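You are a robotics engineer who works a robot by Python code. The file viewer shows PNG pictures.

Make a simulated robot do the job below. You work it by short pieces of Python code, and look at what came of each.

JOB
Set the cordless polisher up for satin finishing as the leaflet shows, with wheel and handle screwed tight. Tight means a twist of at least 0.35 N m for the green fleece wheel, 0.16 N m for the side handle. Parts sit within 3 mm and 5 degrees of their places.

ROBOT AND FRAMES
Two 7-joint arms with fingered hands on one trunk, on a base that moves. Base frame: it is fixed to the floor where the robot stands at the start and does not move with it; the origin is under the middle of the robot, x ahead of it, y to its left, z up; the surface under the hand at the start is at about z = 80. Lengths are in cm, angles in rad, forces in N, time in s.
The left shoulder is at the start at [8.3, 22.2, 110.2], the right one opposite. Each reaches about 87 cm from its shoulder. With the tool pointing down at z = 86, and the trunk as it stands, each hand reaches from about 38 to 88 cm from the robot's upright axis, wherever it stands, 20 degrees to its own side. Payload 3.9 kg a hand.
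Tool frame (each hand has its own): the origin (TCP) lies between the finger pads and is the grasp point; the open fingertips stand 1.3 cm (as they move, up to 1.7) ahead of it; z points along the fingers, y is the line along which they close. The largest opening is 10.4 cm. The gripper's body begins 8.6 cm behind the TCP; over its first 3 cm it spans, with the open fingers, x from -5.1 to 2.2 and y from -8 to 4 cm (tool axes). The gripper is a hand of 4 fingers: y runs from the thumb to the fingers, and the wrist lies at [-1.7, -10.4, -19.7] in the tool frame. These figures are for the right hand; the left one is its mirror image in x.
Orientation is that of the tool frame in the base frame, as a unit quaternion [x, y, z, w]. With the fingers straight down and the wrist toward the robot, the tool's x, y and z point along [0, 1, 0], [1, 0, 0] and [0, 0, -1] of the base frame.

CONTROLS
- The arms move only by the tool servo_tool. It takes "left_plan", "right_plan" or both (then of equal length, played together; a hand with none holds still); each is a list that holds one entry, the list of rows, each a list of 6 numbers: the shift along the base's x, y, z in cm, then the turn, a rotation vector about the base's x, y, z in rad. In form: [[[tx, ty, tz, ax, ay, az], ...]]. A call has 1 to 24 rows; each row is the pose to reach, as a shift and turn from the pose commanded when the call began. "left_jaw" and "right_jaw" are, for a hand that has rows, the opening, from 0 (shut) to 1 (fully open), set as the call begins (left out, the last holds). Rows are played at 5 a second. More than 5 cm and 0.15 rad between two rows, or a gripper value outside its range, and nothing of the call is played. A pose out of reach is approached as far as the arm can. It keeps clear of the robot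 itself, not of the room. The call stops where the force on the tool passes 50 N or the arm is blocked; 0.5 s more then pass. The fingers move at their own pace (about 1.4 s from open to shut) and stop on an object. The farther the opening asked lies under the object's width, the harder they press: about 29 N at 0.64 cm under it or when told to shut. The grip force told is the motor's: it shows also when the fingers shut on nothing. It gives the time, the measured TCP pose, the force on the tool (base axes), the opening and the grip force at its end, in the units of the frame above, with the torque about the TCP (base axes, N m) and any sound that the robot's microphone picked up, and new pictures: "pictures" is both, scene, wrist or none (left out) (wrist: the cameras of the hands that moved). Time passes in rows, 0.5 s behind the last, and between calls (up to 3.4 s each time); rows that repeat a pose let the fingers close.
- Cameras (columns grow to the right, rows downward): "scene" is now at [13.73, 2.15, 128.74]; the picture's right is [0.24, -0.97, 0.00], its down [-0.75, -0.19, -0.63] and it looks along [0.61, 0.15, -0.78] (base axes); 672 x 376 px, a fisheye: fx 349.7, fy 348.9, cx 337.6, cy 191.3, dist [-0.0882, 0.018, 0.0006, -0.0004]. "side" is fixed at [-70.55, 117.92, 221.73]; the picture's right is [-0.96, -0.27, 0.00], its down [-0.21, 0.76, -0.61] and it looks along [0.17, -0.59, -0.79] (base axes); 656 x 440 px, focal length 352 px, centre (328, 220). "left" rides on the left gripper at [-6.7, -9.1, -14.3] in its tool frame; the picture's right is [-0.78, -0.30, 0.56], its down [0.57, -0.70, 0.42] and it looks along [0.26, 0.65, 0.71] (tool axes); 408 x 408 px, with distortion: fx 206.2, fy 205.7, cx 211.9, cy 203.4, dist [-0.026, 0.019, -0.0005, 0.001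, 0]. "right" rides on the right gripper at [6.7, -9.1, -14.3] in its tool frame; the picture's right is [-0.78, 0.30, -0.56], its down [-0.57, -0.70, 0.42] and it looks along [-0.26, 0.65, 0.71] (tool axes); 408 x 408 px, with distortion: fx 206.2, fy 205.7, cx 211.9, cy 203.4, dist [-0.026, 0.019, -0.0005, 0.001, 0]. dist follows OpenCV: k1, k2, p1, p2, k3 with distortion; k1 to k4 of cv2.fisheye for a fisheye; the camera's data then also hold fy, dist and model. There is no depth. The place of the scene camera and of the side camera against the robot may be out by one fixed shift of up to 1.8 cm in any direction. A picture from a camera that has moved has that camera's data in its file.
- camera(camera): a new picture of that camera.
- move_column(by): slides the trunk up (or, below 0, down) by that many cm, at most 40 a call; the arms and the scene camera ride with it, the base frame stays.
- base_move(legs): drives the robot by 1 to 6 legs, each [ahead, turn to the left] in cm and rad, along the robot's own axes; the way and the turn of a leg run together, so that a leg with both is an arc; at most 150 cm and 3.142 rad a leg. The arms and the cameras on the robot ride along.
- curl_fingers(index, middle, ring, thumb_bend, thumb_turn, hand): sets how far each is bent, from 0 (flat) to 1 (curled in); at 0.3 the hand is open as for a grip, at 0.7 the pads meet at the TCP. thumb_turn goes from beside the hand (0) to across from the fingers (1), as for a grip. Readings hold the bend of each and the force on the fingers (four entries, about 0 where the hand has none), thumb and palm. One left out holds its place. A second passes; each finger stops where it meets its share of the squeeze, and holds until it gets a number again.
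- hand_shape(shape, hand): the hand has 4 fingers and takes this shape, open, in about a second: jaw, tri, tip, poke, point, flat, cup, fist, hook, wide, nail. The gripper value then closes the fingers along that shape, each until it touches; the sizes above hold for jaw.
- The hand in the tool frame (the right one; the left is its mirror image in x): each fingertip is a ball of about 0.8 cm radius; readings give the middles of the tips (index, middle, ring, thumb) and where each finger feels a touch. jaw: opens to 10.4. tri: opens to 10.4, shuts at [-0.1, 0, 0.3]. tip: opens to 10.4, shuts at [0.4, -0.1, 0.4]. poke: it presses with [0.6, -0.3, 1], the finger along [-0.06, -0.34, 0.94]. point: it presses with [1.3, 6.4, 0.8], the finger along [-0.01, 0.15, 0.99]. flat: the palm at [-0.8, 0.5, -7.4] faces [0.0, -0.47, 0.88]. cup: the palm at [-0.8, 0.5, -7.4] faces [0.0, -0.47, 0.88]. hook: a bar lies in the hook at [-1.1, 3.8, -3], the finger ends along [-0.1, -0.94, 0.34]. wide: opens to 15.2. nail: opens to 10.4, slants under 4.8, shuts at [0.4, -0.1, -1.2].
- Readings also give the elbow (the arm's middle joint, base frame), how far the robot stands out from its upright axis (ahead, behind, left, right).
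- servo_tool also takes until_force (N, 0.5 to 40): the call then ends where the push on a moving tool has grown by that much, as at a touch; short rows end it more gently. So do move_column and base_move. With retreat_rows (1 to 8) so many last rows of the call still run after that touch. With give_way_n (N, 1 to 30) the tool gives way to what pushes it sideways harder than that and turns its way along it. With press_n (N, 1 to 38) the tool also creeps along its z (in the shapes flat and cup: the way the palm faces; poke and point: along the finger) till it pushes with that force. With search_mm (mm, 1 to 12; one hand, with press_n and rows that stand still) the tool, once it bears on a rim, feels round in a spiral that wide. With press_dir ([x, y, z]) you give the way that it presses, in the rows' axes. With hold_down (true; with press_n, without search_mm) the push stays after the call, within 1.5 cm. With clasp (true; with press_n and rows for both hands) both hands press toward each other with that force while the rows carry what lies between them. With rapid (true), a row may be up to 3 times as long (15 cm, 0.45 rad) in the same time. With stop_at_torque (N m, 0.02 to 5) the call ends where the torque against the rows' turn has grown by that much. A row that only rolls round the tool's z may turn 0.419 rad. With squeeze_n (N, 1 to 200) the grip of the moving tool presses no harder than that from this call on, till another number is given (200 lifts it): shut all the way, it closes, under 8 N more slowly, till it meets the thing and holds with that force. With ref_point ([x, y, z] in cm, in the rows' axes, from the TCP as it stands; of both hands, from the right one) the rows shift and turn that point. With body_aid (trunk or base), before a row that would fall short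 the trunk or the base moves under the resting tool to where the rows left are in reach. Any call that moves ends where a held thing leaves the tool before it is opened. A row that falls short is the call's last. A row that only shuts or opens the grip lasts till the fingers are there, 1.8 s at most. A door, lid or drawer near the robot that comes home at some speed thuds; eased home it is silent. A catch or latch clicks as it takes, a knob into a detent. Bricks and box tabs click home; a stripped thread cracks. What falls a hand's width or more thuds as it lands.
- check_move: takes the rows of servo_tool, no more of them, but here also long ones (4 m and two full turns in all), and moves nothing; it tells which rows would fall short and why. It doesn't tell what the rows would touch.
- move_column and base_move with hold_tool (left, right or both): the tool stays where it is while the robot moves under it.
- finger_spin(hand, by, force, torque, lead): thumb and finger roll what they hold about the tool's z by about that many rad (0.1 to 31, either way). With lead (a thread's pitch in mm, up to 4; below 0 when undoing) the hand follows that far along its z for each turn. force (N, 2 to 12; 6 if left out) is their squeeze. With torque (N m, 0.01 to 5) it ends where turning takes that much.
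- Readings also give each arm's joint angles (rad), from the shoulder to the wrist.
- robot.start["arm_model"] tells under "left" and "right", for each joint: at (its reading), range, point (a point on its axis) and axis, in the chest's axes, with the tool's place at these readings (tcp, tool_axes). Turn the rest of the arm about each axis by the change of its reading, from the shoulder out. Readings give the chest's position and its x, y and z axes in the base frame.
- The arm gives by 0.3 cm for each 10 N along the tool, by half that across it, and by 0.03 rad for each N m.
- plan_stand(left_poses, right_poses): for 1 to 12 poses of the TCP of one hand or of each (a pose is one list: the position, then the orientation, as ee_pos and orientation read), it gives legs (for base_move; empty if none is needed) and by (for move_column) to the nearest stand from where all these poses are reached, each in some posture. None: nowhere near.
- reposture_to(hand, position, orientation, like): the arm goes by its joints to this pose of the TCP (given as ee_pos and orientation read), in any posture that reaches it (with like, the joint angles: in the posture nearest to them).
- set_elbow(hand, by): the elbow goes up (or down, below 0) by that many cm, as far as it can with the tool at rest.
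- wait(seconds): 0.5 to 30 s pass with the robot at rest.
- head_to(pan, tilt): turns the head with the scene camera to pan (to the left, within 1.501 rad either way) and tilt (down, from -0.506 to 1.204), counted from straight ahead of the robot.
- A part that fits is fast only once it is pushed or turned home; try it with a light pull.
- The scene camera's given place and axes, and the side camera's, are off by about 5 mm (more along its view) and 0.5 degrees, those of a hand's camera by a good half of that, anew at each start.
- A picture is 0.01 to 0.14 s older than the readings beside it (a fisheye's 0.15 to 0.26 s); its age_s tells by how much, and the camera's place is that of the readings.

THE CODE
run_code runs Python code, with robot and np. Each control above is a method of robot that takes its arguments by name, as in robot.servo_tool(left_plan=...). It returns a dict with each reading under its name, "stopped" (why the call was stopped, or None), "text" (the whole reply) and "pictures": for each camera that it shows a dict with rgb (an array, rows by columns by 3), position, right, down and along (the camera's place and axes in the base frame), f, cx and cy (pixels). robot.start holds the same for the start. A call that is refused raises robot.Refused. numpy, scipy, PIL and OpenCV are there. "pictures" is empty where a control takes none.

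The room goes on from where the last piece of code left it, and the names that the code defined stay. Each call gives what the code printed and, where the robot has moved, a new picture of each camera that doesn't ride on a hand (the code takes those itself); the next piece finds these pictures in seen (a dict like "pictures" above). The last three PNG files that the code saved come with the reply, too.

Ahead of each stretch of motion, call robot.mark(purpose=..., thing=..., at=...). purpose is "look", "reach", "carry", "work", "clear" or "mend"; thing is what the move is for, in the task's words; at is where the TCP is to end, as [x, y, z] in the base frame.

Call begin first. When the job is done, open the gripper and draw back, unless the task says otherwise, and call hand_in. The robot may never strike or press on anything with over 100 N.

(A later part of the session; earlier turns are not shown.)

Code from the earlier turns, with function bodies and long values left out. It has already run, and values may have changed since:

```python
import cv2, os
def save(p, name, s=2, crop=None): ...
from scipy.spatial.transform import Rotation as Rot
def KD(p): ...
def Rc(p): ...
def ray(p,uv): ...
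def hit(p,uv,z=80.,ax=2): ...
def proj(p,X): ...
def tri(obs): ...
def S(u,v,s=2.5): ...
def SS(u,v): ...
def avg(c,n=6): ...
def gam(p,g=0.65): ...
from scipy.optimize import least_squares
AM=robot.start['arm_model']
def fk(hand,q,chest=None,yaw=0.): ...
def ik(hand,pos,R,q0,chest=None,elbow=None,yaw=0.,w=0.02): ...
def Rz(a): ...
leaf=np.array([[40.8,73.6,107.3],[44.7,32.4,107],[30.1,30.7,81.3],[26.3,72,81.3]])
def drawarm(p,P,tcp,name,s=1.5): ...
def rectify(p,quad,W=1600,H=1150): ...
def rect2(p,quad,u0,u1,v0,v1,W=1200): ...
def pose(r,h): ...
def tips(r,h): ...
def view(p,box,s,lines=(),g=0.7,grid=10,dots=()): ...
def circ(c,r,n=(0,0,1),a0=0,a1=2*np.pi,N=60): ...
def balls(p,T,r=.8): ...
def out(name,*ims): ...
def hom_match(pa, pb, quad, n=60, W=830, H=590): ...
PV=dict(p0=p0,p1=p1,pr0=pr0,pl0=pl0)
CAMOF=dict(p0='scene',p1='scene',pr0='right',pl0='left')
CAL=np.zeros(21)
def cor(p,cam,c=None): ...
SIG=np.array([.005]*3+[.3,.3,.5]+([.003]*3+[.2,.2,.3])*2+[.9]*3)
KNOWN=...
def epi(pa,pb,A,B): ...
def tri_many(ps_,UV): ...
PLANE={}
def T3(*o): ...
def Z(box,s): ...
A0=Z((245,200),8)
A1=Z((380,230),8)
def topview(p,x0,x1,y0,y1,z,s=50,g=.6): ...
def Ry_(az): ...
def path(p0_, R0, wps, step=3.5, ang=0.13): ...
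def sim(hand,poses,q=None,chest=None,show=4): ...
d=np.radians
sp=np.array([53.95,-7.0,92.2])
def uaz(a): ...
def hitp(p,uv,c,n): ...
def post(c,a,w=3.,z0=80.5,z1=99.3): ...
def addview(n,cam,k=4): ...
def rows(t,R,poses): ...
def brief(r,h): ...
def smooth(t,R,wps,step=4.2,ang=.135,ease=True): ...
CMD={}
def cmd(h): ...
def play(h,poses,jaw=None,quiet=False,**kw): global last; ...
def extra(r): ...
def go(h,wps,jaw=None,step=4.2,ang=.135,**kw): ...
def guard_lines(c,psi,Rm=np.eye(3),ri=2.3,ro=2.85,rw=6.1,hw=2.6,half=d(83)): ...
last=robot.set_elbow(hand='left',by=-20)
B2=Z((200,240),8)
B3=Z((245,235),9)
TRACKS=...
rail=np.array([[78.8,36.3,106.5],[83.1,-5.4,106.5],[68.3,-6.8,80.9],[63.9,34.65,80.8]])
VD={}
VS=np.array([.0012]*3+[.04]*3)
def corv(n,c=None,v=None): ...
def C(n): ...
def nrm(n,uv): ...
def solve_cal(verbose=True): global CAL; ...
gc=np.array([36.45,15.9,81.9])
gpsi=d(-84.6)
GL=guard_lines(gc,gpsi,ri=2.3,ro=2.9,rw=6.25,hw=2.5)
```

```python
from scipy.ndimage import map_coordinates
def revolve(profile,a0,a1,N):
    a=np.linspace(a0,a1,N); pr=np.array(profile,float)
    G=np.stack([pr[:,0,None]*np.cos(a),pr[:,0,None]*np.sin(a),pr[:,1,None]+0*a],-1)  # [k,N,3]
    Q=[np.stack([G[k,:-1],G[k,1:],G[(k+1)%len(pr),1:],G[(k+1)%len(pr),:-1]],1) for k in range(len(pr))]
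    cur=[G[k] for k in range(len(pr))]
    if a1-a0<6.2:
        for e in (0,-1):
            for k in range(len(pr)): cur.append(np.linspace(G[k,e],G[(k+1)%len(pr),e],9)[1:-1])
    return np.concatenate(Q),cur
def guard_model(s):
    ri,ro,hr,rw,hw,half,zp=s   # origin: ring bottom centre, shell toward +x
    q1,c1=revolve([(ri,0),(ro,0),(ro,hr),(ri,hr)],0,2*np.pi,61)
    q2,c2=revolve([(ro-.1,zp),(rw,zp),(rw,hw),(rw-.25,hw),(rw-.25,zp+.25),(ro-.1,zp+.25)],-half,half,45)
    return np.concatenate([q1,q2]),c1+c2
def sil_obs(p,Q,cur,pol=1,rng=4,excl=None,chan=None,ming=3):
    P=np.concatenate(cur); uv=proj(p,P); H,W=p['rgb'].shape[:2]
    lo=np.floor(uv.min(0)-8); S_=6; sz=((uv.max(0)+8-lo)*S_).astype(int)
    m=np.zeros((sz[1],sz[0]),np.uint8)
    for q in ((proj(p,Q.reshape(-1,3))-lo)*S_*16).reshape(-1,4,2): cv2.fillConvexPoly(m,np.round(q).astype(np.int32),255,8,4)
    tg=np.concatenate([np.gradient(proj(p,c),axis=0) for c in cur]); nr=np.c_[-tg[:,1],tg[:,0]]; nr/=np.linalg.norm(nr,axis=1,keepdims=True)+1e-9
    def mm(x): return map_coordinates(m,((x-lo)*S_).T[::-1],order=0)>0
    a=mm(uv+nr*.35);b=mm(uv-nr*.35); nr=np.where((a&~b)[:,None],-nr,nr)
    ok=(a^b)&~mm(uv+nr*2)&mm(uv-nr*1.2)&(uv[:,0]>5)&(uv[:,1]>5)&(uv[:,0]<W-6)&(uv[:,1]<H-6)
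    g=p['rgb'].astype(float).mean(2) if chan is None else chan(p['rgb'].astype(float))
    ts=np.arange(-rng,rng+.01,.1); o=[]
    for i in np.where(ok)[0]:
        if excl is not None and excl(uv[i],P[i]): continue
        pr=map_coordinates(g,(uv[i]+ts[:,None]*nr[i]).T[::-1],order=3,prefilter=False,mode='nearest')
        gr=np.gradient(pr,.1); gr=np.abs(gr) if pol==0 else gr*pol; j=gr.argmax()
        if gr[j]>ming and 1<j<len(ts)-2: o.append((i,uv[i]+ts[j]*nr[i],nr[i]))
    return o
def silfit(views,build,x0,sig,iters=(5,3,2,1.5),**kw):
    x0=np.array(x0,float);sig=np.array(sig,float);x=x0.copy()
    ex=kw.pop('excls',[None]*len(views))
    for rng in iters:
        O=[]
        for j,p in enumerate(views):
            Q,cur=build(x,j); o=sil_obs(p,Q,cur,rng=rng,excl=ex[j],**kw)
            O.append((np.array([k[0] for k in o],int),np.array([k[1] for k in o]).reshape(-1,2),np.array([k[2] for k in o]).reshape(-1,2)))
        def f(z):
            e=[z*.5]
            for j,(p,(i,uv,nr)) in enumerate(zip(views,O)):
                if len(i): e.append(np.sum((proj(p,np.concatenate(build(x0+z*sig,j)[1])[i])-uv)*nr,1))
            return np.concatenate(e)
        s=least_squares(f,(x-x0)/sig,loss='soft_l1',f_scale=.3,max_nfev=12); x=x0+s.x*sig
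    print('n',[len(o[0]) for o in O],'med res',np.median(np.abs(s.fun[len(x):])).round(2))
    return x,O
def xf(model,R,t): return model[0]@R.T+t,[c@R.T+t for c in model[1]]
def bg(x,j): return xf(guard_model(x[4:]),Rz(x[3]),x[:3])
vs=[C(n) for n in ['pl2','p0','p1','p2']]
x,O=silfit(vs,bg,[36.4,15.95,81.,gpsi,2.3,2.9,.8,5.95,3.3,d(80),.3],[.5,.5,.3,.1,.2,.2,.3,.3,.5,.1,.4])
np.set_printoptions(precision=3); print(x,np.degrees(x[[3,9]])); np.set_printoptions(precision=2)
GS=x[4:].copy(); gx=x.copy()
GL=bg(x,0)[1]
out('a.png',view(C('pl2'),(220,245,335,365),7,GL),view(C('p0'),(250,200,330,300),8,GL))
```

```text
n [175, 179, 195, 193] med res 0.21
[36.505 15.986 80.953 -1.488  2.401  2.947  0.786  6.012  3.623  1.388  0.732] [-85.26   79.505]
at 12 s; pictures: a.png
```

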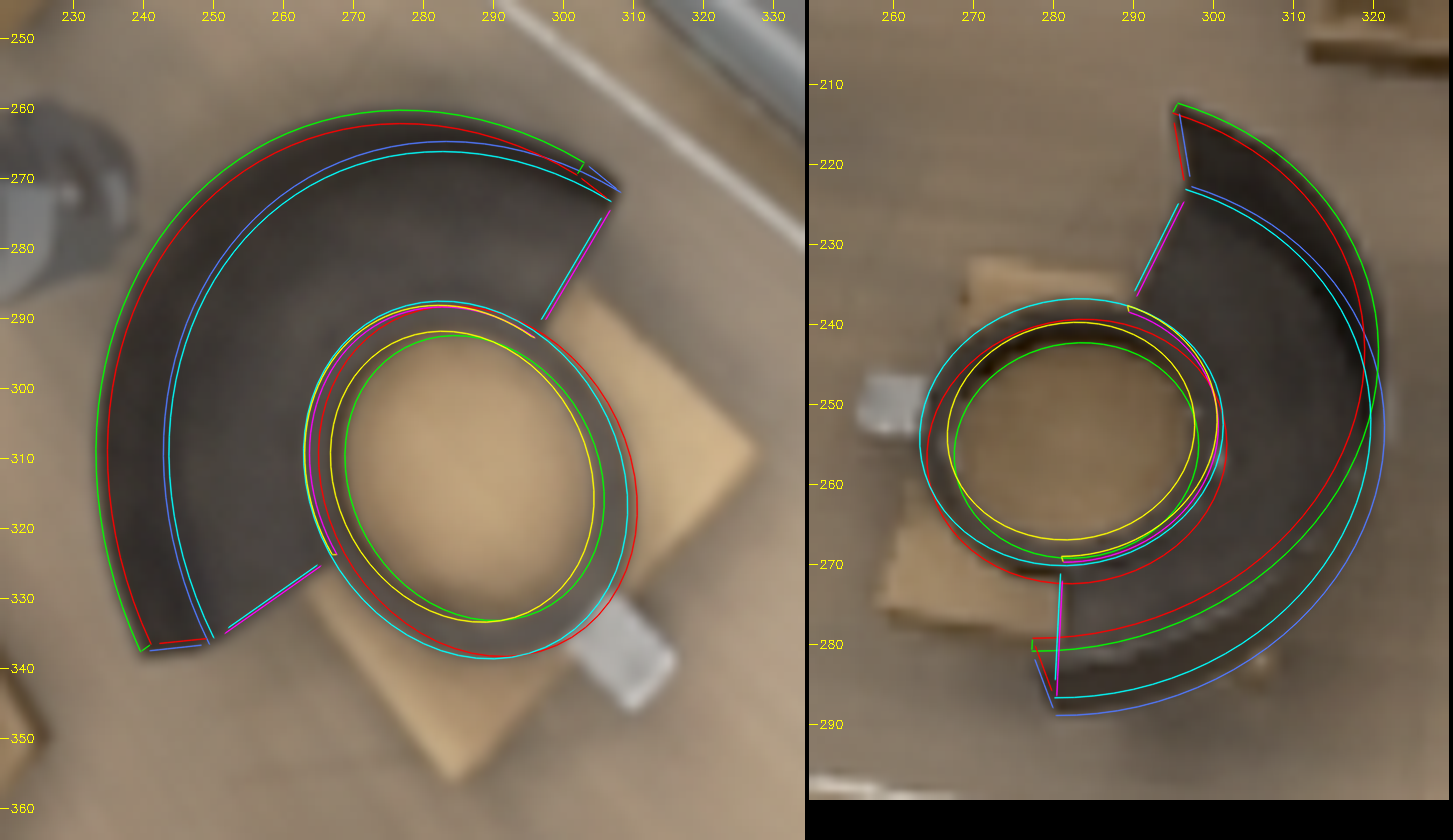

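```python
gc=gx[:3].copy(); gpsi=gx[3]; off=d(-25)
a0=gpsi+off; a1=d(96.3)+off
gp=gc+5.87*uaz(a0); gp[2]=83.6
pre=gp+[0,0,9]
q0=np.array(last['left_joint angles'])
for ez in [126,120,115]:
    q1,e=ik('left',pre,Ry_(a0),np.array([0.35,1.1,-0.8,2.33,1.46,-1.15,-0.85]),elbow=np.array([17,48,ez]),w=0.002)
    print(q1,e)
    for s in np.linspace(0,1,6):
        t,R,P=fk('left',q0+(q1-q0)*s); print('  ',t,R[:,2],P[3],P[5])
```

```text
[ 0.69  1.27 -1.14  2.33  1.62 -0.91 -0.93] 0.0022527300509634627
   [34.27 11.47 97.21] [ 0.  0. -1.] [ 24.22  40.13 142.89] [ 38.24  21.2  116.91]
   [39.2  24.71 99.8 ] [ 0.1   0.16 -0.98] [ 16.75  44.53 144.84] [ 39.18  31.8  120.97]
   [ 39.46  30.97 100.05] [ 0.11  0.17 -0.98] [ 10.9   48.41 141.44] [ 37.75  38.1  121.14]
   [38.65 28.82 97.2 ] [ 0.07  0.07 -0.99] [  9.47  50.78 134.6 ] [ 37.52  37.93 117.55]
   [37.51 20.22 94.22] [ 0.02 -0.02 -1.  ] [ 13.35  50.65 127.61] [ 39.12  30.97 113.73]
   [34.47 10.48 92.6 ] [ 0. -0. -1.] [ 21.06  47.43 123.67] [ 39.67  19.7  112.26]
[ 0.46  1.17 -0.9   2.32  1.54 -1.06 -0.93] 0.0010211146296866267
   [34.27 11.47 97.21] [ 0.  0. -1.] [ 24.22  40.13 142.89] [ 38.24  21.2  116.91]
   [38.73 24.4  99.68] [ 0.09  0.15 -0.98] [ 16.68  44.91 144.27] [ 39.21  31.6  120.8 ]
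   [38.61 30.91 99.74] [ 0.08  0.17 -0.98] [ 10.6   48.84 140.48] [ 37.76  37.93 120.91]
   [37.49 29.44 96.79] [ 0.04  0.09 -0.99] [  8.54  51.05 133.1 ] [ 37.31  38.11 117.36]
   [36.58 21.29 93.73] [ 0.    0.01 -1.  ] [ 11.53  50.64 125.04] [ 38.81  31.47 113.47]
   [34.47 10.48 92.6 ] [ 0. -0. -1.] [ 18.56  47.1  119.27] [ 39.67  19.7  112.26]
[ 0.32  1.08 -0.75  2.31  1.47 -1.19 -0.94] 0.000154806831618833
   [34.27 11.47 97.21] [ 0.  0. -1.] [ 24.22  40.13 142.89] [ 38.24  21.2  116.91]
   [38.46 24.39 99.67] [ 0.08  0.15 -0.99] [ 16.46  45.28 143.83] [ 39.22  31.66 120.76]
   [38.01 31.11 99.56] [ 0.07  0.17 -0.98] [ 10.07  49.26 139.57] [ 37.67  38.11 120.75]
   [36.63 29.95 96.44] [ 0.03  0.1  -0.99] [  7.58  51.22 131.61] [ 37.07  38.43 117.08]
   [35.88 21.92 93.3 ] [-0.01  0.02 -1.  ] [ 10.06  50.34 122.72] [ 38.53  31.83 113.12]
   [34.47 10.48 92.6 ] [ 0. -0. -1.] [ 16.62  46.17 115.89] [ 39.67  19.7  112.26]
at 12 s; pictures: none, as the robot has not moved
```

```python
def hand_spheres(h,openw=3.1):
    s=1 if h=='right' else -1; w=openw/2+.8; L=[]
    for x in (1.0,-1.1,-3.3):
        for k in np.linspace(0,1,5): L.append([s*x,w*(1-k)+2.8*k+(1.2 if 0<k<1 else 0),.3-7.5*k,.9+.3*k])
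    for k in np.linspace(0,1,6): L.append([0,-(w*(1-k)+4.5*k+(.6 if 0<k<1 else 0)),.2-10*k,.9+.9*k])
    for k in np.linspace(0,1,5): L.append([s*-1.5,1-11.4*k,-9-10.7*k,3.9+.6*k])
    L+= [[s*6.9,-9.8,-15,2.3],[s*4.5,-10.5,-18,1.8]]
    return np.array(L)
def body_pts(h,q,chest=None,openw=3.1,yaw=0.):
    t,R,P=fk(h,q,chest,yaw); Hs=hand_spheres(h,openw)
    X=[np.c_[Hs[:,:3]@R.T+t,Hs[:,3]]]
    for a,b,r in [(P[1],P[3],5.),(P[3],P[4],4.8),(P[4],P[5],4.3)]: X.append(np.c_[np.linspace(a,b,7),np.full(7,r)])
    return np.vstack(X)
def d_quad(X,q):
    u=q[1]-q[0];v=q[3]-q[0]; a=np.clip((X-q[0])@u/(u@u),0,1);b=np.clip((X-q[0])@v/(v@v),0,1)
    return np.linalg.norm(X-q[0]-a[:,None]*u-b[:,None]*v,axis=1)
def d_box(X,c,hs,a=0):
    Y=np.abs((X-c)@Rz(a))-hs; return np.linalg.norm(np.maximum(Y,0),axis=1)+np.minimum(Y.max(1),0)
OBS=dict(leaf=lambda X:d_quad(X,leaf),rail=lambda X:d_quad(X,rail),post1=lambda X:d_box(X,np.array([52,26,89.5]),np.array([1.6,1.6,9.3]),d(10)),post2=lambda X:d_box(X,np.array([63.8,40.2,89.5]),np.array([1.6,1.6,9.3]),d(8)),
 table=lambda X:d_box(X,np.array([59,33,78.3]),np.array([31,53.5,2]),d(6.2)),pol=lambda X:d_box(X,np.array([52.8,2.5,85.5]),np.array([3.3,13.5,5.3]),d(6.3)),handle=lambda X:d_box(X,np.array([37.6,-1,86]),np.array([2,2,6.]),0))
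def clear(h,q,skip=(),**kw):
    B=body_pts(h,q,**kw); r={k:float(np.min(f(B[:,:3])-B[:,3])) for k,f in OBS.items() if k not in skip}
    return r
def minclear(h,qs,**kw):
    o={}
    for q in qs:
        for k,v in clear(h,q,**kw).items(): o[k]=round(min(o.get(k,99),v),1)
    return o
q1,e=ik('left',pre,Ry_(a0),np.array([0.35,1.1,-0.8,2.33,1.46,-1.15,-0.85]),elbow=np.array([17,48,115]),w=0.002)
print('direct',minclear('left',np.linspace(q0,q1,15)))
from scipy.optimize import minimize
rg=np.array(AM['left']['range'])
def cost(qm):
    qs=np.vstack([np.linspace(q0,qm,7),np.linspace(qm,q1,7)[1:]])
    T=np.array([fk('left',q)[0] for q in qs]); c=np.sum(np.linalg.norm(np.diff(T,axis=0),axis=1))
    for q in qs[1:-1]:
        c+=sum(max(0,8-v)**2 for v in clear('left',q).values())
    return c+3*np.sum((qm-(q0+q1)/2)**2)+3*max(0,32-T[:,0].min())**2
s=minimize(cost,(q0+q1)/2,bounds=list(zip(rg[:,0]+.08,rg[:,1]-.08)),method='L-BFGS-B',options=dict(maxiter=40)); qm=s.x; print(qm,s.fun)
qs=np.vstack([np.linspace(q0,qm,7),np.linspace(qm,q1,7)[1:]])
for q in qs:
    t,R,P=fk('left',q); print(t,R[:,2],P[3],P[5],round(min(clear('left',q).values()),1))
```

```text
direct {'leaf': 1.1, 'rail': 27.7, 'post1': 7.5, 'post2': 22.1, 'table': 11.0, 'pol': 8.7, 'handle': 4.4}
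[-0.21  1.64  0.06  2.43  2.26 -0.89 -1.11] 37.34347616519477
[34.27 11.47 97.21] [ 0.  0. -1.] [ 24.22  40.13 142.89] [ 38.24  21.2  116.91] 8.0
[36.2  16.63 99.51] [ 0.03  0.05 -1.  ] [ 20.23  42.78 144.21] [ 38.71  25.74 119.73] 10.8
[ 36.91  20.29 101.54] [ 0.05  0.06 -1.  ] [ 16.23  45.25 144.06] [ 38.36  29.46 121.84] 8.8
[ 36.78  22.26 103.02] [ 0.05  0.03 -1.  ] [ 12.67  47.45 142.48] [ 37.58  32.14 123.02] 7.7
[ 36.21  22.48 103.93] [ 0.04 -0.03 -1.  ] [  9.94  49.26 139.64] [ 36.81  33.59 123.29] 8.2
[ 35.43  21.02 104.51] [ 0.03 -0.11 -0.99] [  8.37  50.56 135.84] [ 36.35  33.67 122.89] 9.7
[ 34.48  18.13 105.09] [ 0.01 -0.2  -0.98] [  8.14  51.22 131.47] [ 36.32  32.31 122.23] 11.5
[ 34.88  18.34 102.94] [ 0.   -0.19 -0.98] [  8.55  51.25 128.49] [ 37.01  32.18 120.33] 9.8
[ 35.09  17.84 100.68] [-0.01 -0.16 -0.99] [  9.42  50.94 125.54] [ 37.74  31.22 118.35] 8.3
[35.14 16.69 98.42] [-0.02 -0.14 -0.99] [ 10.72  50.27 122.73] [ 38.47  29.43 116.45] 7.3
[35.04 14.99 96.27] [-0.03 -0.1  -0.99] [ 12.4   49.25 120.13] [ 39.12  26.84 114.74] 6.7
[34.81 12.87 94.31] [-0.02 -0.05 -1.  ] [ 14.39  47.88 117.84] [ 39.56  23.55 113.32] 7.6
[34.47 10.48 92.6 ] [ 0. -0. -1.] [ 16.62  46.17 115.89] [ 39.67  19.7  112.26] 4.4
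at 12 s; pictures: none, as the robot has not moved
```

```python
def repost(h,t,R,like):
    global last
    last=robot.reposture_to(hand=h,position=[float(v) for v in t],orientation=[float(v) for v in Rot.from_matrix(R).as_quat()],like=[float(v) for v in like])
    CMD[h]=(np.array(t,float),R); brief(last,h); extra(last)
robot.mark(purpose='mend',thing='guard',at=[float(v) for v in pre])
t,R,P=fk('left',qm); repost('left',t,R,qm)
if np.abs(np.array(last['left_joint angles'])-qm).max()<.3 and not last['stopped']:
    robot.mark(purpose='reach',thing='guard',at=[float(v) for v in gp])
    repost('left',pre,Ry_(a0),q1)
addview('pl3','left')
out('a.png',view(C('pl3'),(150,150,408,408),4,bg(gx,0)[1],grid=20))
```

```text
stopped None t 13.9
  ee_pos [34.49, 18.11, 105.16]
  orientation [0.995, -0.014, 0.002, 0.101]
  force [-0.8, 0.5, 0.0]
  wrist_torque [0.0, -0.03, -0.01]
  opening 3.1
  grasp_force 0.0
  finger forces [0.1, 0.0, 0.0, 0.1, 0.1, 0.0]
  joint angles [-0.204, 1.592, 0.058, 2.438, 2.203, -0.922, -1.075]
  elbow [7.97, 51.46, 130.19]
  chest [-0.04, -0.02, 129.89]
stopped None t 15.8
  ee_pos [34.4, 10.35, 92.63]
  orientation [0.985, -0.175, -0.002, 0.001]
  force [-0.3, 0.1, 0.0]
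  wrist_torque [-0.03, 0.01, 0.06]
  opening 3.1
  grasp_force 0.1
  finger forces [0.1, 0.0, 0.1, 0.1, 0.0, 0.1]
  joint angles [0.319, 1.073, -0.752, 2.311, 1.475, -1.189, -0.935]
  elbow [17.09, 45.96, 115.91]
  chest [0.03, 0.07, 129.59]
at 16 s; pictures: scene, side, a.png
```

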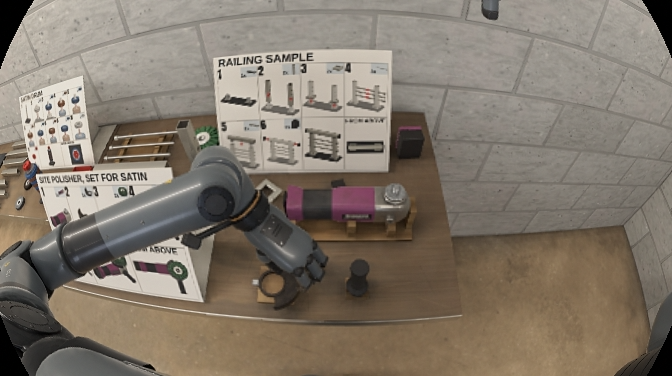

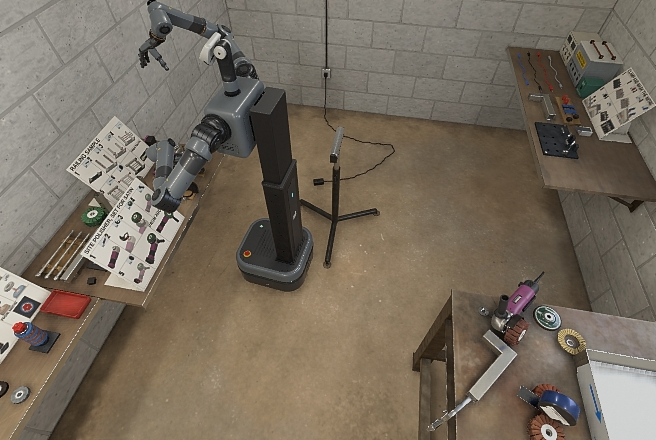

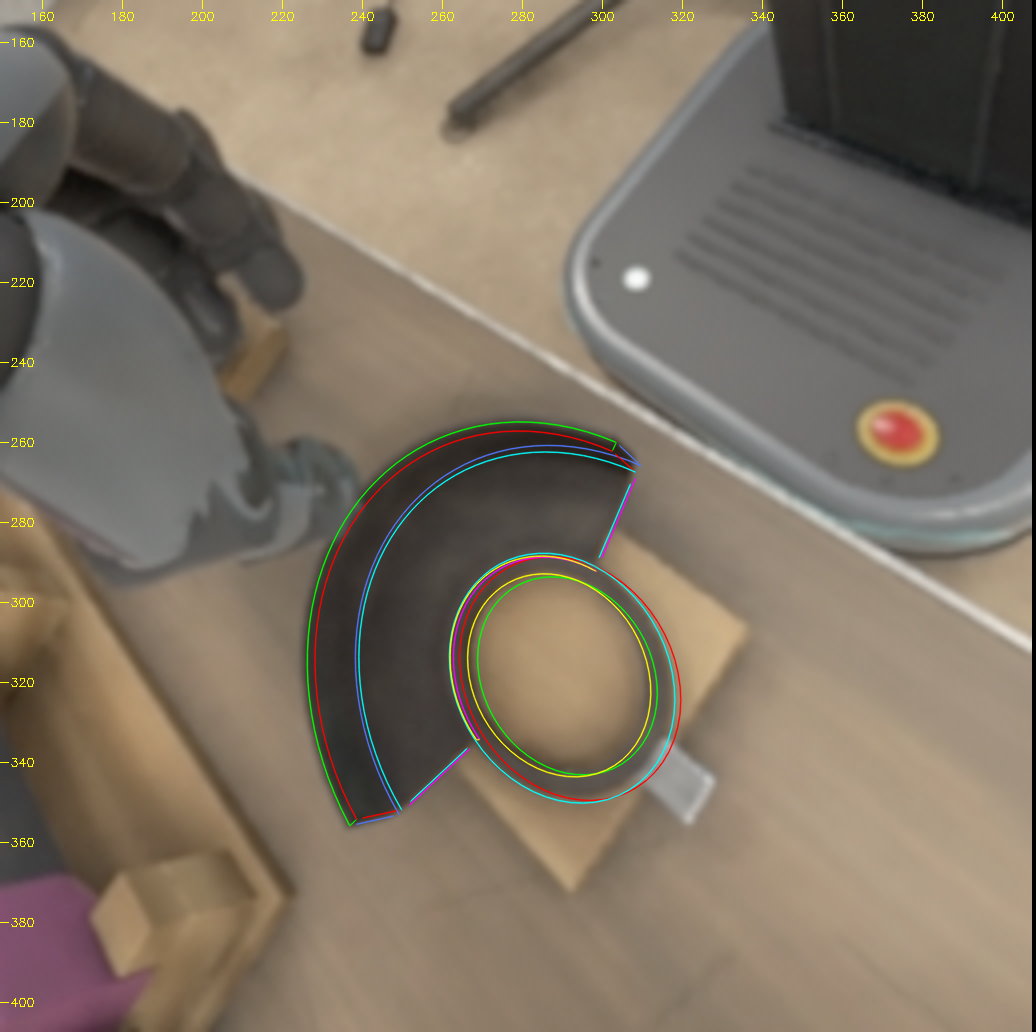

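```python
go('left',[(gp,Ry_(a0))],step=2.5)
addview('pl4','left')
def grip(h,jaw,n=1,**kw):
    t,R=cmd(h); return play(h,[(t,R)]*n,jaw,**kw)
grip('left',0.)
print(last['left_fingertips'])
addview('pl5','left')
out('a.png',view(C('pl4'),(180,180,408,408),4,bg(gx,0)[1],grid=20),view(C('pl5'),(180,180,408,408),4,bg(gx,0)[1],grid=20))
```

```text
stopped None t 17.1
  ee_pos [34.47, 10.29, 83.53]
  orientation [0.984, -0.176, 0.0, 0.0]
  force [-0.4, -0.1, -0.5]
  wrist_torque [0.01, -0.04, -0.02]
  opening 3.1
  grasp_force 0.1
  finger forces [0.0, 0.0, 0.0, 0.1, 0.1, 0.0]
  joint angles [0.274, 0.956, -0.892, 2.108, 1.346, -1.093, -1.075]
  elbow [16.17, 44.24, 112.31]
  chest [0.05, 0.06, 129.59]
  >> left joints allow a turn about the tool's z of: [3.84, -2.269]
stopped None t 18.8
  ee_pos [34.47, 10.32, 83.58]
  orientation [0.984, -0.176, 0.001, -0.001]
  force [0.0, 0.5, 0.6]
  wrist_torque [0.01, -0.01, 0.01]
  opening 0.03
  grasp_force 29.3
  finger forces [5.8, 3.4, 0.4, 0.0, 9.7, 0.1]
  joint angles [0.274, 0.958, -0.892, 2.11, 1.344, -1.093, -1.073]
  elbow [15.73, 44.4, 112.51]
  chest [0.04, 0.06, 129.59]
  >> left joints allow a turn about the tool's z of: [3.84, -2.269]
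[[-0.68, 0.73, 0.43], [1.11, 0.84, 0.38], [3.0, 0.33, 0.11], [0.02, -0.73, 0.21]]
at 19 s; pictures: scene, side, a.png
```

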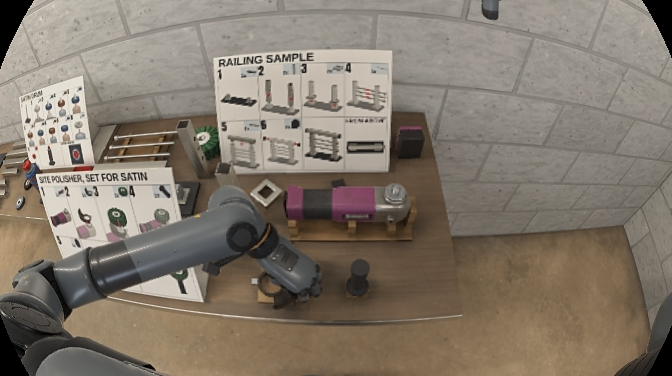

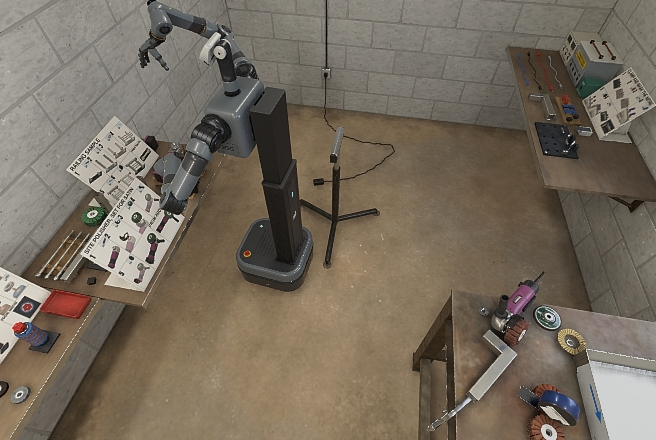

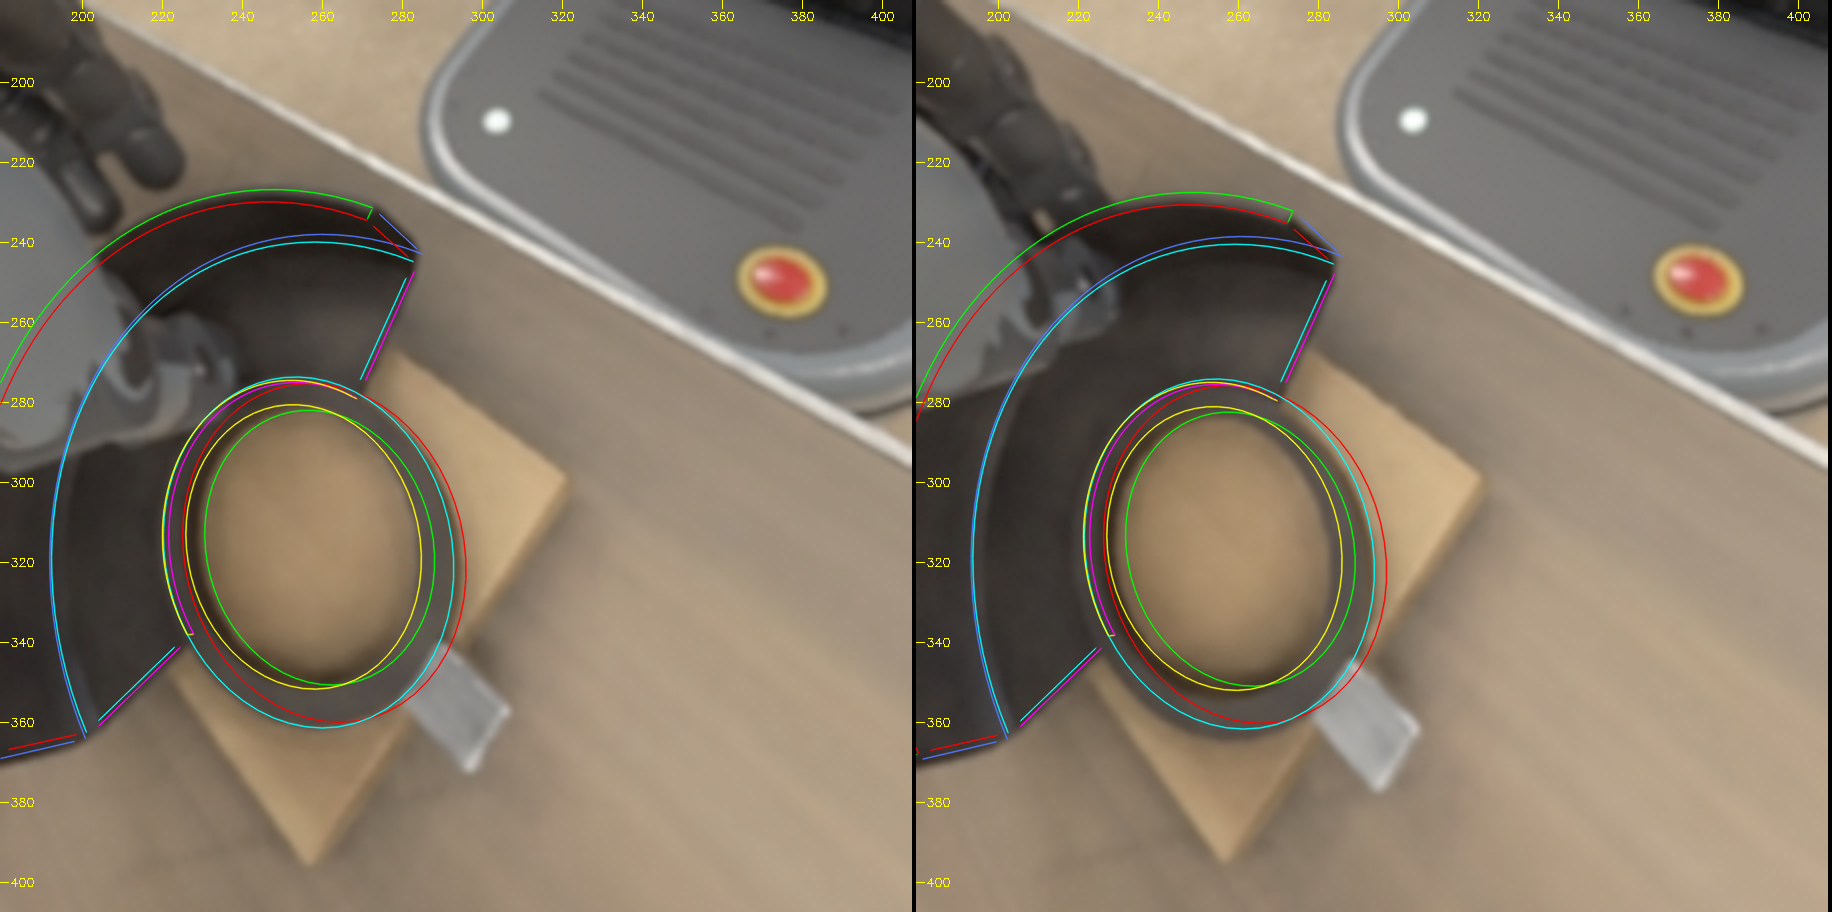

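```python
hov=sp+5.87*uaz(a1); hov[2]=100.5
t,R=cmd('left')
wps=[(gp+[0.3,0,6],Ry_(a0)),(np.array([38,8.5,96.5]),Ry_(a0+d(25))),(np.array([46,4,100.5]),Ry_((a0+a1)/2+d(10))),(hov,Ry_(a1))]
P_=smooth(t,R,wps,ang=.145); print(len(P_))
ck=[P_[i] for i in np.unique(np.linspace(0,len(P_)-1,20).astype(int))]+[(hov-[0,0,8],Ry_(a1))]
print(robot.check_move(left_plan=[rows(t,R,ck)])['text'])
sim('left',P_,show=4)
```

```text
25
left hand would fall short: row 20, 21 (row 20: joint 6, 7 at its end (1 is at the shoulder); short by 0.4 cm and 0.873 rad; another posture of the arm reaches the last pose; with body_aid the robot looks for a place from which the rows are in reach)
left fingertips at the last pose, as now bent (base frame): [[56.7, -1.0, 92.1], [55.0, -0.3, 92.1], [53.1, -0.1, 92.4], [55.6, -2.0, 92.3]]
0 [34.53 10.48 86.11] err 0.00 q [ 0.29  0.99 -0.86  2.17  1.37 -1.12 -1.04] mar 0.35 elb [ 16.  45. 113.] wr [ 40.  20. 106.]
4 [37.98  8.51 96.48] err 0.00 q [ 0.27  1.04 -0.67  2.39  1.22 -1.11 -0.43] mar 0.12 elb [ 16.  46. 115.] wr [ 39.  19. 116.]
8 [41.46  6.52 99.11] err 0.00 q [ 0.22  0.85 -0.69  2.43  0.69 -1.23  0.21] mar 0.08 elb [ 15.  42. 110.] wr [ 37.  16. 119.]
12 [ 44.74   4.7  100.4 ] err 0.00 q [ 0.27  0.58 -0.8   2.34  0.2  -1.52  0.73] mar 0.17 elb [ 17.  36. 106.] wr [ 36.  10. 120.]
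16 [ 48.39   2.67 100.5 ] err 0.00 q [ 0.39  0.3  -0.87  2.08 -0.11 -1.82  1.15] mar 0.19 elb [ 21.  28. 104.] wr [ 38.   2. 120.]
20 [ 52.29   0.51 100.5 ] err 0.00 q [ 0.48 -0.08 -0.74  1.64 -0.42 -2.01  1.43] mar 0.00 elb [ 22.  17. 105.] wr [ 44.  -5. 120.]
23 [ 55.36  -1.18 100.5 ] err 0.39 q [ 0.62 -0.4  -0.43  1.2  -0.7  -2.01  1.66] mar 0.00 elb [ 23.   8. 109.] wr [ 50. -10. 120.]
24 [ 55.83  -1.44 100.5 ] err 1.05 q [ 0.66 -0.4  -0.4   1.14 -0.68 -2.01  1.73] mar 0.00 elb [ 24.   8. 110.] wr [ 51. -10. 120.]
at 19 s; pictures: scene, side
```

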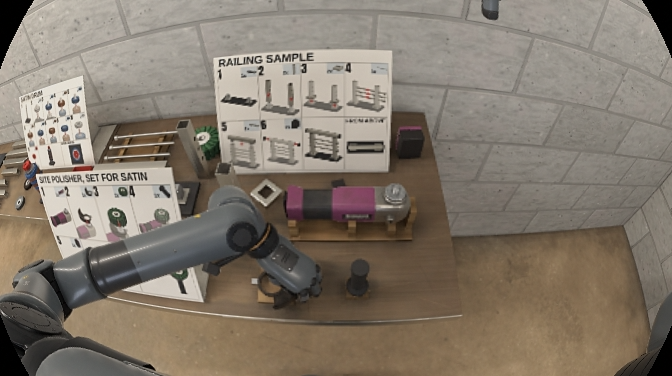

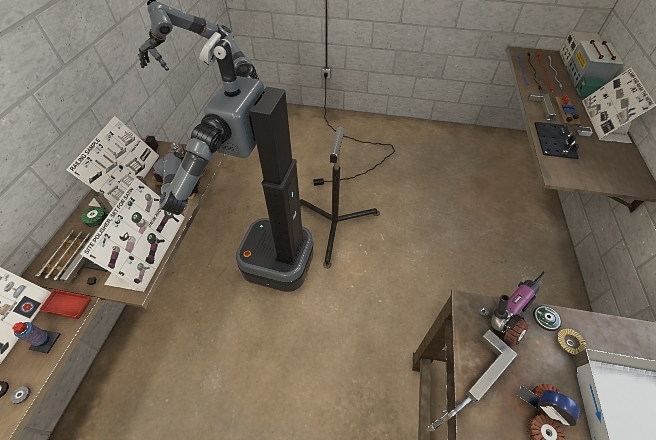

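```python
def rows(t,R,poses):
    o=[];prev=np.zeros(3)
    for p,Rr in poses:
        v=Rot.from_matrix(Rr@R.T).as_rotvec(); n=np.linalg.norm(v)
        if n>1e-6:
            c=[v*(n+2*np.pi*k)/n for k in (-2,-1,0,1)]; v=min(c,key=lambda w:np.linalg.norm(w-prev))
        prev=v; o.append([float(x) for x in np.r_[np.array(p)-t,v]])
    return o
print(robot.check_move(left_plan=[rows(t,R,ck)])['text'])
for dz in (0,-8):
  for ez in [105,112,120,130,138]:
    q,e=ik('left',hov+[0,0,dz],Ry_(a1),np.array([1.2,0.2,-1.2,1.2,1,-1.7,2.3]),elbow=np.array([30,15,ez]),w=0.002); print(ez,q,round(e,2),fk('left',q)[2][3])
```

```text
every row is in reach
left fingertips at the last pose, as now bent (base frame): [[56.7, -1.0, 92.1], [55.0, -0.3, 92.1], [53.1, -0.1, 92.4], [55.6, -2.0, 92.3]]
105 [ 1.3   0.31 -1.37  1.48  1.02 -2.01  2.61] 0.01 [ 37.08  21.42 123.53]
112 [ 1.31  0.31 -1.37  1.48  1.02 -2.01  2.61] 0.01 [ 37.08  21.42 123.54]
120 [ 1.31  0.31 -1.37  1.48  1.02 -2.01  2.61] 0.0 [ 37.08  21.42 123.55]
130 [ 1.63  0.34 -1.71  1.51  1.41 -1.74  2.73] 0.0 [ 38.06  19.69 132.44]
138 [ 1.97  0.22 -2.06  1.5   1.8  -1.4   2.71] 0.0 [ 35.77  13.85 140.37]
105 [ 0.96  0.11 -1.18  1.25  0.5  -2.01  2.4 ] 0.01 [ 32.22  18.79 113.67]
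112 [ 0.96  0.11 -1.18  1.25  0.51 -2.01  2.4 ] 0.01 [ 32.23  18.8  113.69]
120 [ 1.08  0.18 -1.32  1.3   0.73 -1.95  2.52] 0.0 [ 34.23  19.78 116.67]
130 [ 1.68  0.18 -1.98  1.37  1.53 -1.48  2.76] 0.0 [ 37.43  15.33 131.69]
138 [ 1.87  0.06 -2.2   1.36  1.82 -1.27  2.74] 0.0 [ 35.75  10.78 135.6 ]
at 19 s; pictures: scene, side
```

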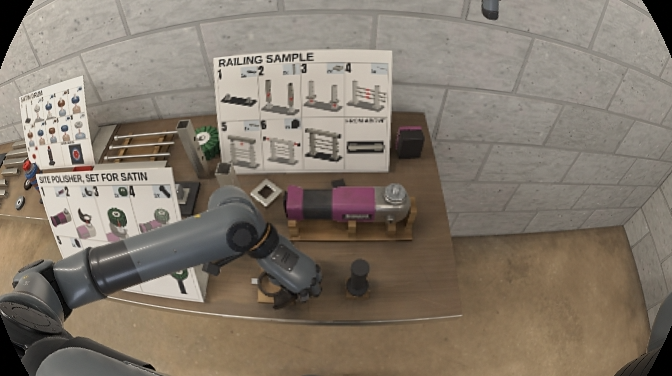

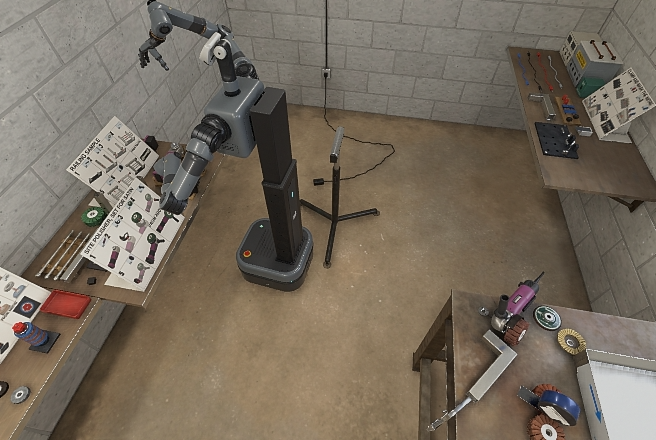

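```python
robot.mark(purpose='carry',thing='guard',at=[float(v) for v in hov-[0,0,8]])
play('left',P_[:17])
addview('pl6','left')
if not last['stopped']:
    play('left',P_[17:])
addview('pl7','left')
out('a.png',view(C('pl6'),(0,0,408,408),2,[circ(sp,2.05)],grid=40),view(C('pl7'),(0,0,408,408),2,[circ(sp,2.05)],grid=40))
out('b.png',view(C('pl6'),(140,180,408,408),4,[circ(sp,2.05)],grid=20),view(C('pl7'),(160,200,340,408),4,[circ(sp,2.05)],grid=20))
```

```text
stopped None t 22.8
  ee_pos [48.4, 2.64, 100.47]
  orientation [0.634, 0.773, 0.0, -0.001]
  force [0.6, 1.0, -1.5]
  wrist_torque [0.0, -0.09, 0.02]
  opening 0.0
  grasp_force 29.2
  finger forces [16.0, 7.8, 1.7, 0.0, 25.6, 0.0]
  joint angles [0.449, 0.377, -0.915, 2.1, -0.026, -1.827, 1.236]
  elbow [22.09, 29.47, 105.69]
  chest [0.05, 0.06, 129.59]
  >> left joints allow a turn about the tool's z of: [4.712, -0.349]
stopped None t 26.9
  ee_pos [55.82, -1.64, 100.4]
  orientation [0.161, 0.987, 0.002, 0.001]
  force [0.0, 0.2, -0.9]
  wrist_torque [0.09, 0.0, -0.01]
  opening 0.0
  grasp_force 29.1
  finger forces [15.7, 8.0, 1.0, 0.0, 24.6, 0.1]
  joint angles [1.632, 0.33, -1.717, 1.499, 1.408, -1.726, 2.735]
  elbow [37.88, 19.13, 132.53]
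  chest [0.1, -0.04, 129.86]
  >> left joints allow a turn about the tool's z of: [4.363, -0.524]
at 27 s; pictures: scene, side, a.png, b.png
```

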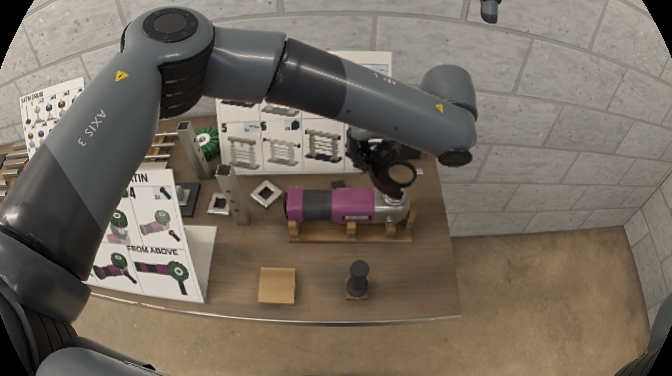

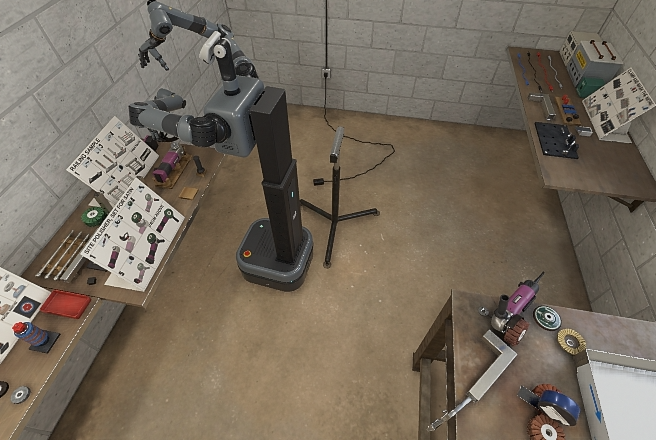

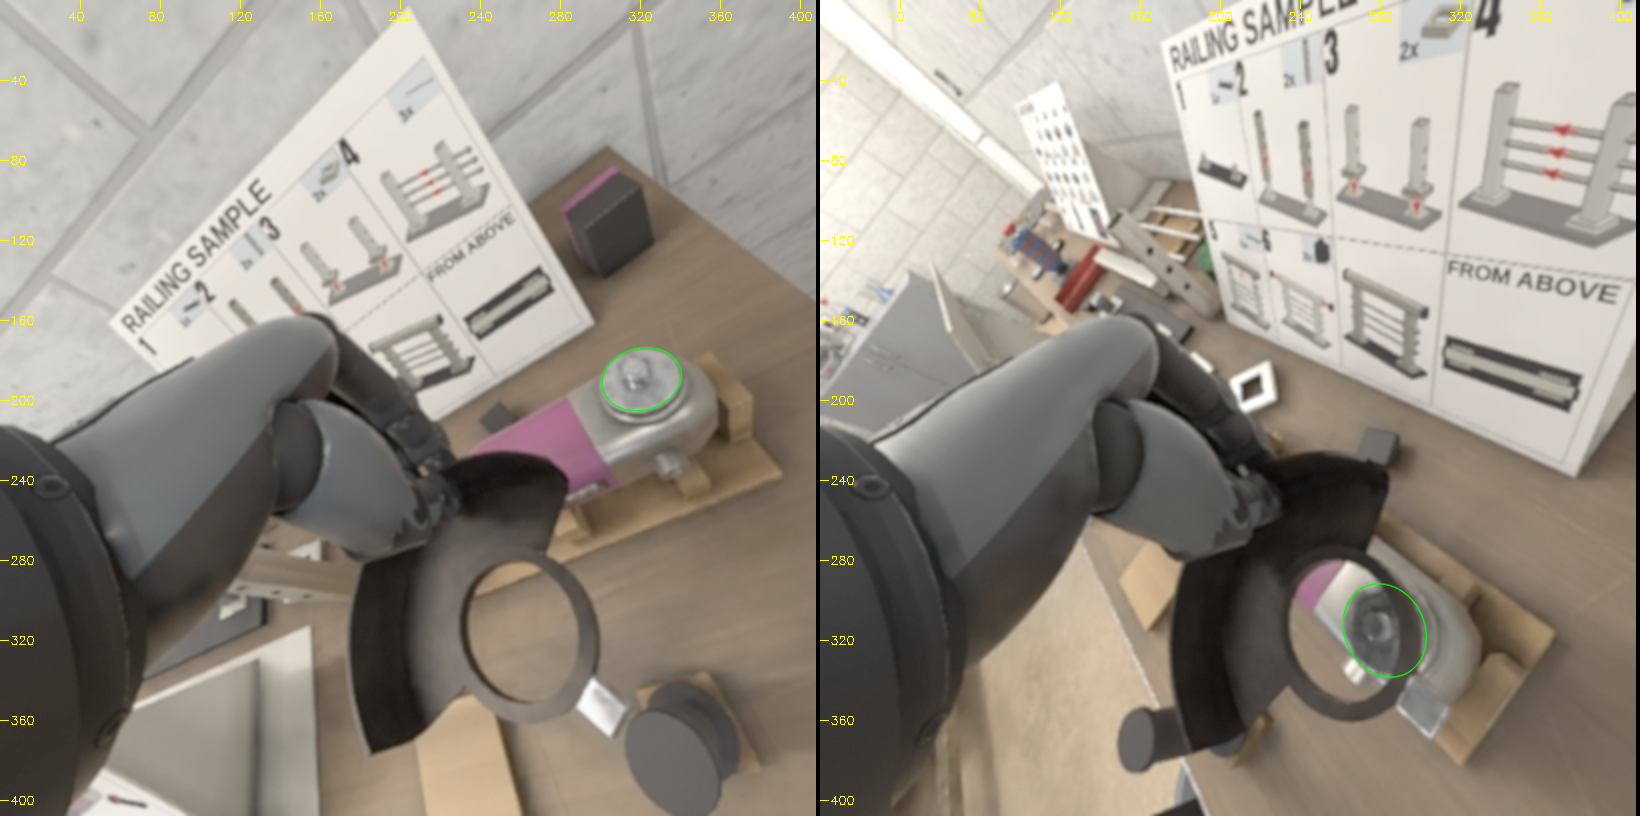

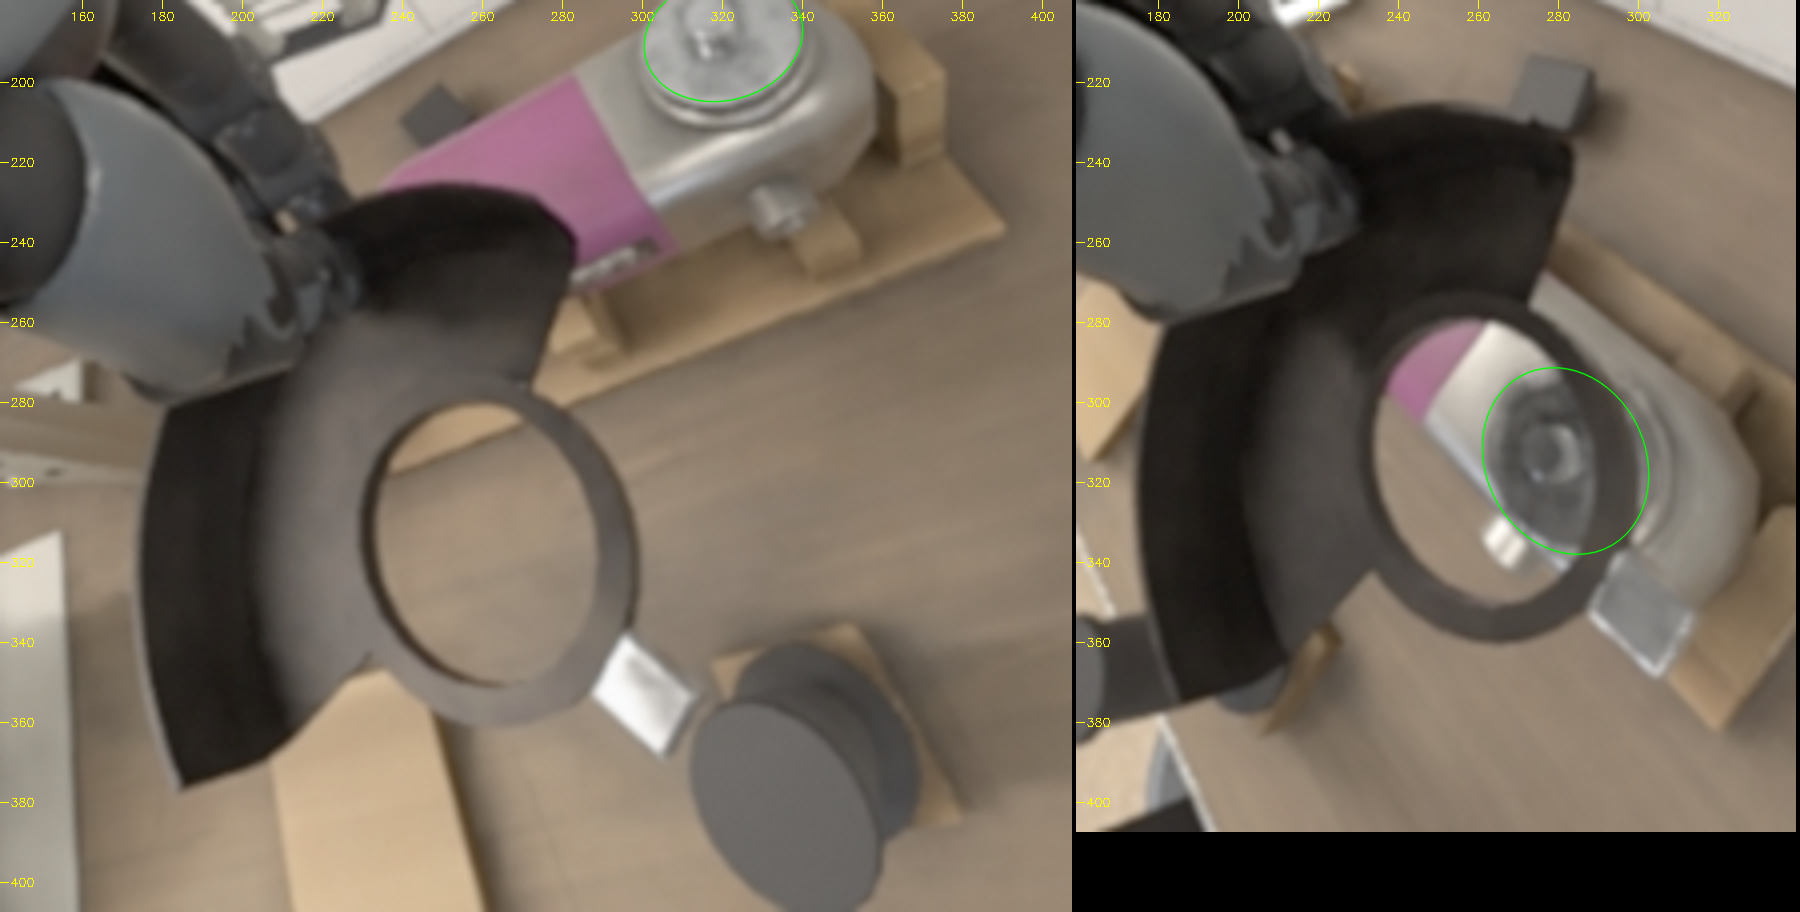

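```python
addview('p3','scene',6); addview('pr2','right',4)
def addplane(name,quad,pairs,n=30):
    for a,b in pairs:
        m=hom_match(C(a),C(b),quad,n=n); print(a,b,len(m),end='; ')
        if len(m)>3: PLANE[name,a,b]=np.array(m)
addplane('rail',rail,[('pr0','pl6'),('pr0','pl7'),('pl0','pl7'),('p0','pl6'),('p2','p3')])
B4=Z((140,180),4)
B5=lambda u,v:Z((160,200),4)(u-1076,v)
TRACKS[0].append(('pl6',B4(1004,226)))
TRACKS[1].append(('pl6',B4(790,218)))
TRACKS[2].append(('pl6',S(606,146,2)))
TRACKS[4]+=[('pl3',Z((150,150),4)(750,630)),('pl4',Z((180,180),4)(571,485))]
TRACKS[5]+=[('pl3',Z((150,150),4)(571,893)),('pl4',Z((180,180),4)(309,867))]
solve_cal()
for t in TRACKS: print(T3(*t))
out('a.png',view(C('p3'),(330,120,450,240),8),view(C('pr2'),(60,200,200,340),6))
```

```text
pr0 pl6 22; pr0 pl7 30; pl0 pl7 28; p0 pl6 18; p2 p3 7; cal/sig [ 0.09  0.64  0.54  1.1   1.06 -0.46 -1.59 -1.04  0.34 -1.67 -0.54 -1.19 -0.3   0.55 -0.84 -1.14  0.57  1.36  0.39  0.08 -0.72]
post sd [0.34 0.38 0.29 0.43 0.76 0.52 0.49 0.41 0.39 0.42 0.36 0.33 0.6  0.58 0.5  0.55 0.54 0.4  0.15 0.21 0.39]
{'p0': 0.4, 'p1': 0.9, 'p2': 1.0, 'p3': 0.5, 'pl0': 0.5, 'pl1': 0.7, 'pl2': 0.8, 'pl3': 0.8, 'pl4': 0.3, 'pl6': 0.8, 'pl7': 1.3, 'pr0': 0.7, 'pr1': 0.9}
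[0.06, 0.13, 0.04, 0.07, 0.09, 0.06, 0.08, 0.09, 0.06, 0.03, 0.03, 0.08, 0.05, 0.08, 0.06, 0.09, 0.05, 0.11, 0.16, 0.2, 0.19, 0.28, 0.25, 0.22, 0.2, 0.16, 0.26, 0.17]
(array([ 49.42, -12.21,  81.52]), np.float64(0.5))
(array([49.83, -6.54, 87.91]), np.float64(0.4))
(array([ 92.12, -17.56,  80.82]), np.float64(0.9))
(array([49.01, 32.21, 80.39]), np.float64(0.6))
(array([32.26, 18.63, 80.87]), np.float64(0.8))
(array([40.13, 19.34, 81.13]), np.float64(0.7))
(array([36.18, 19.53, 81.8 ]), np.float64(0.3))
(array([42.61, 15.43, 84.43]), np.float64(0.6))
(array([47.2 , 14.33, 80.9 ]), np.float64(0.3))
at 27 s; pictures: a.png
```

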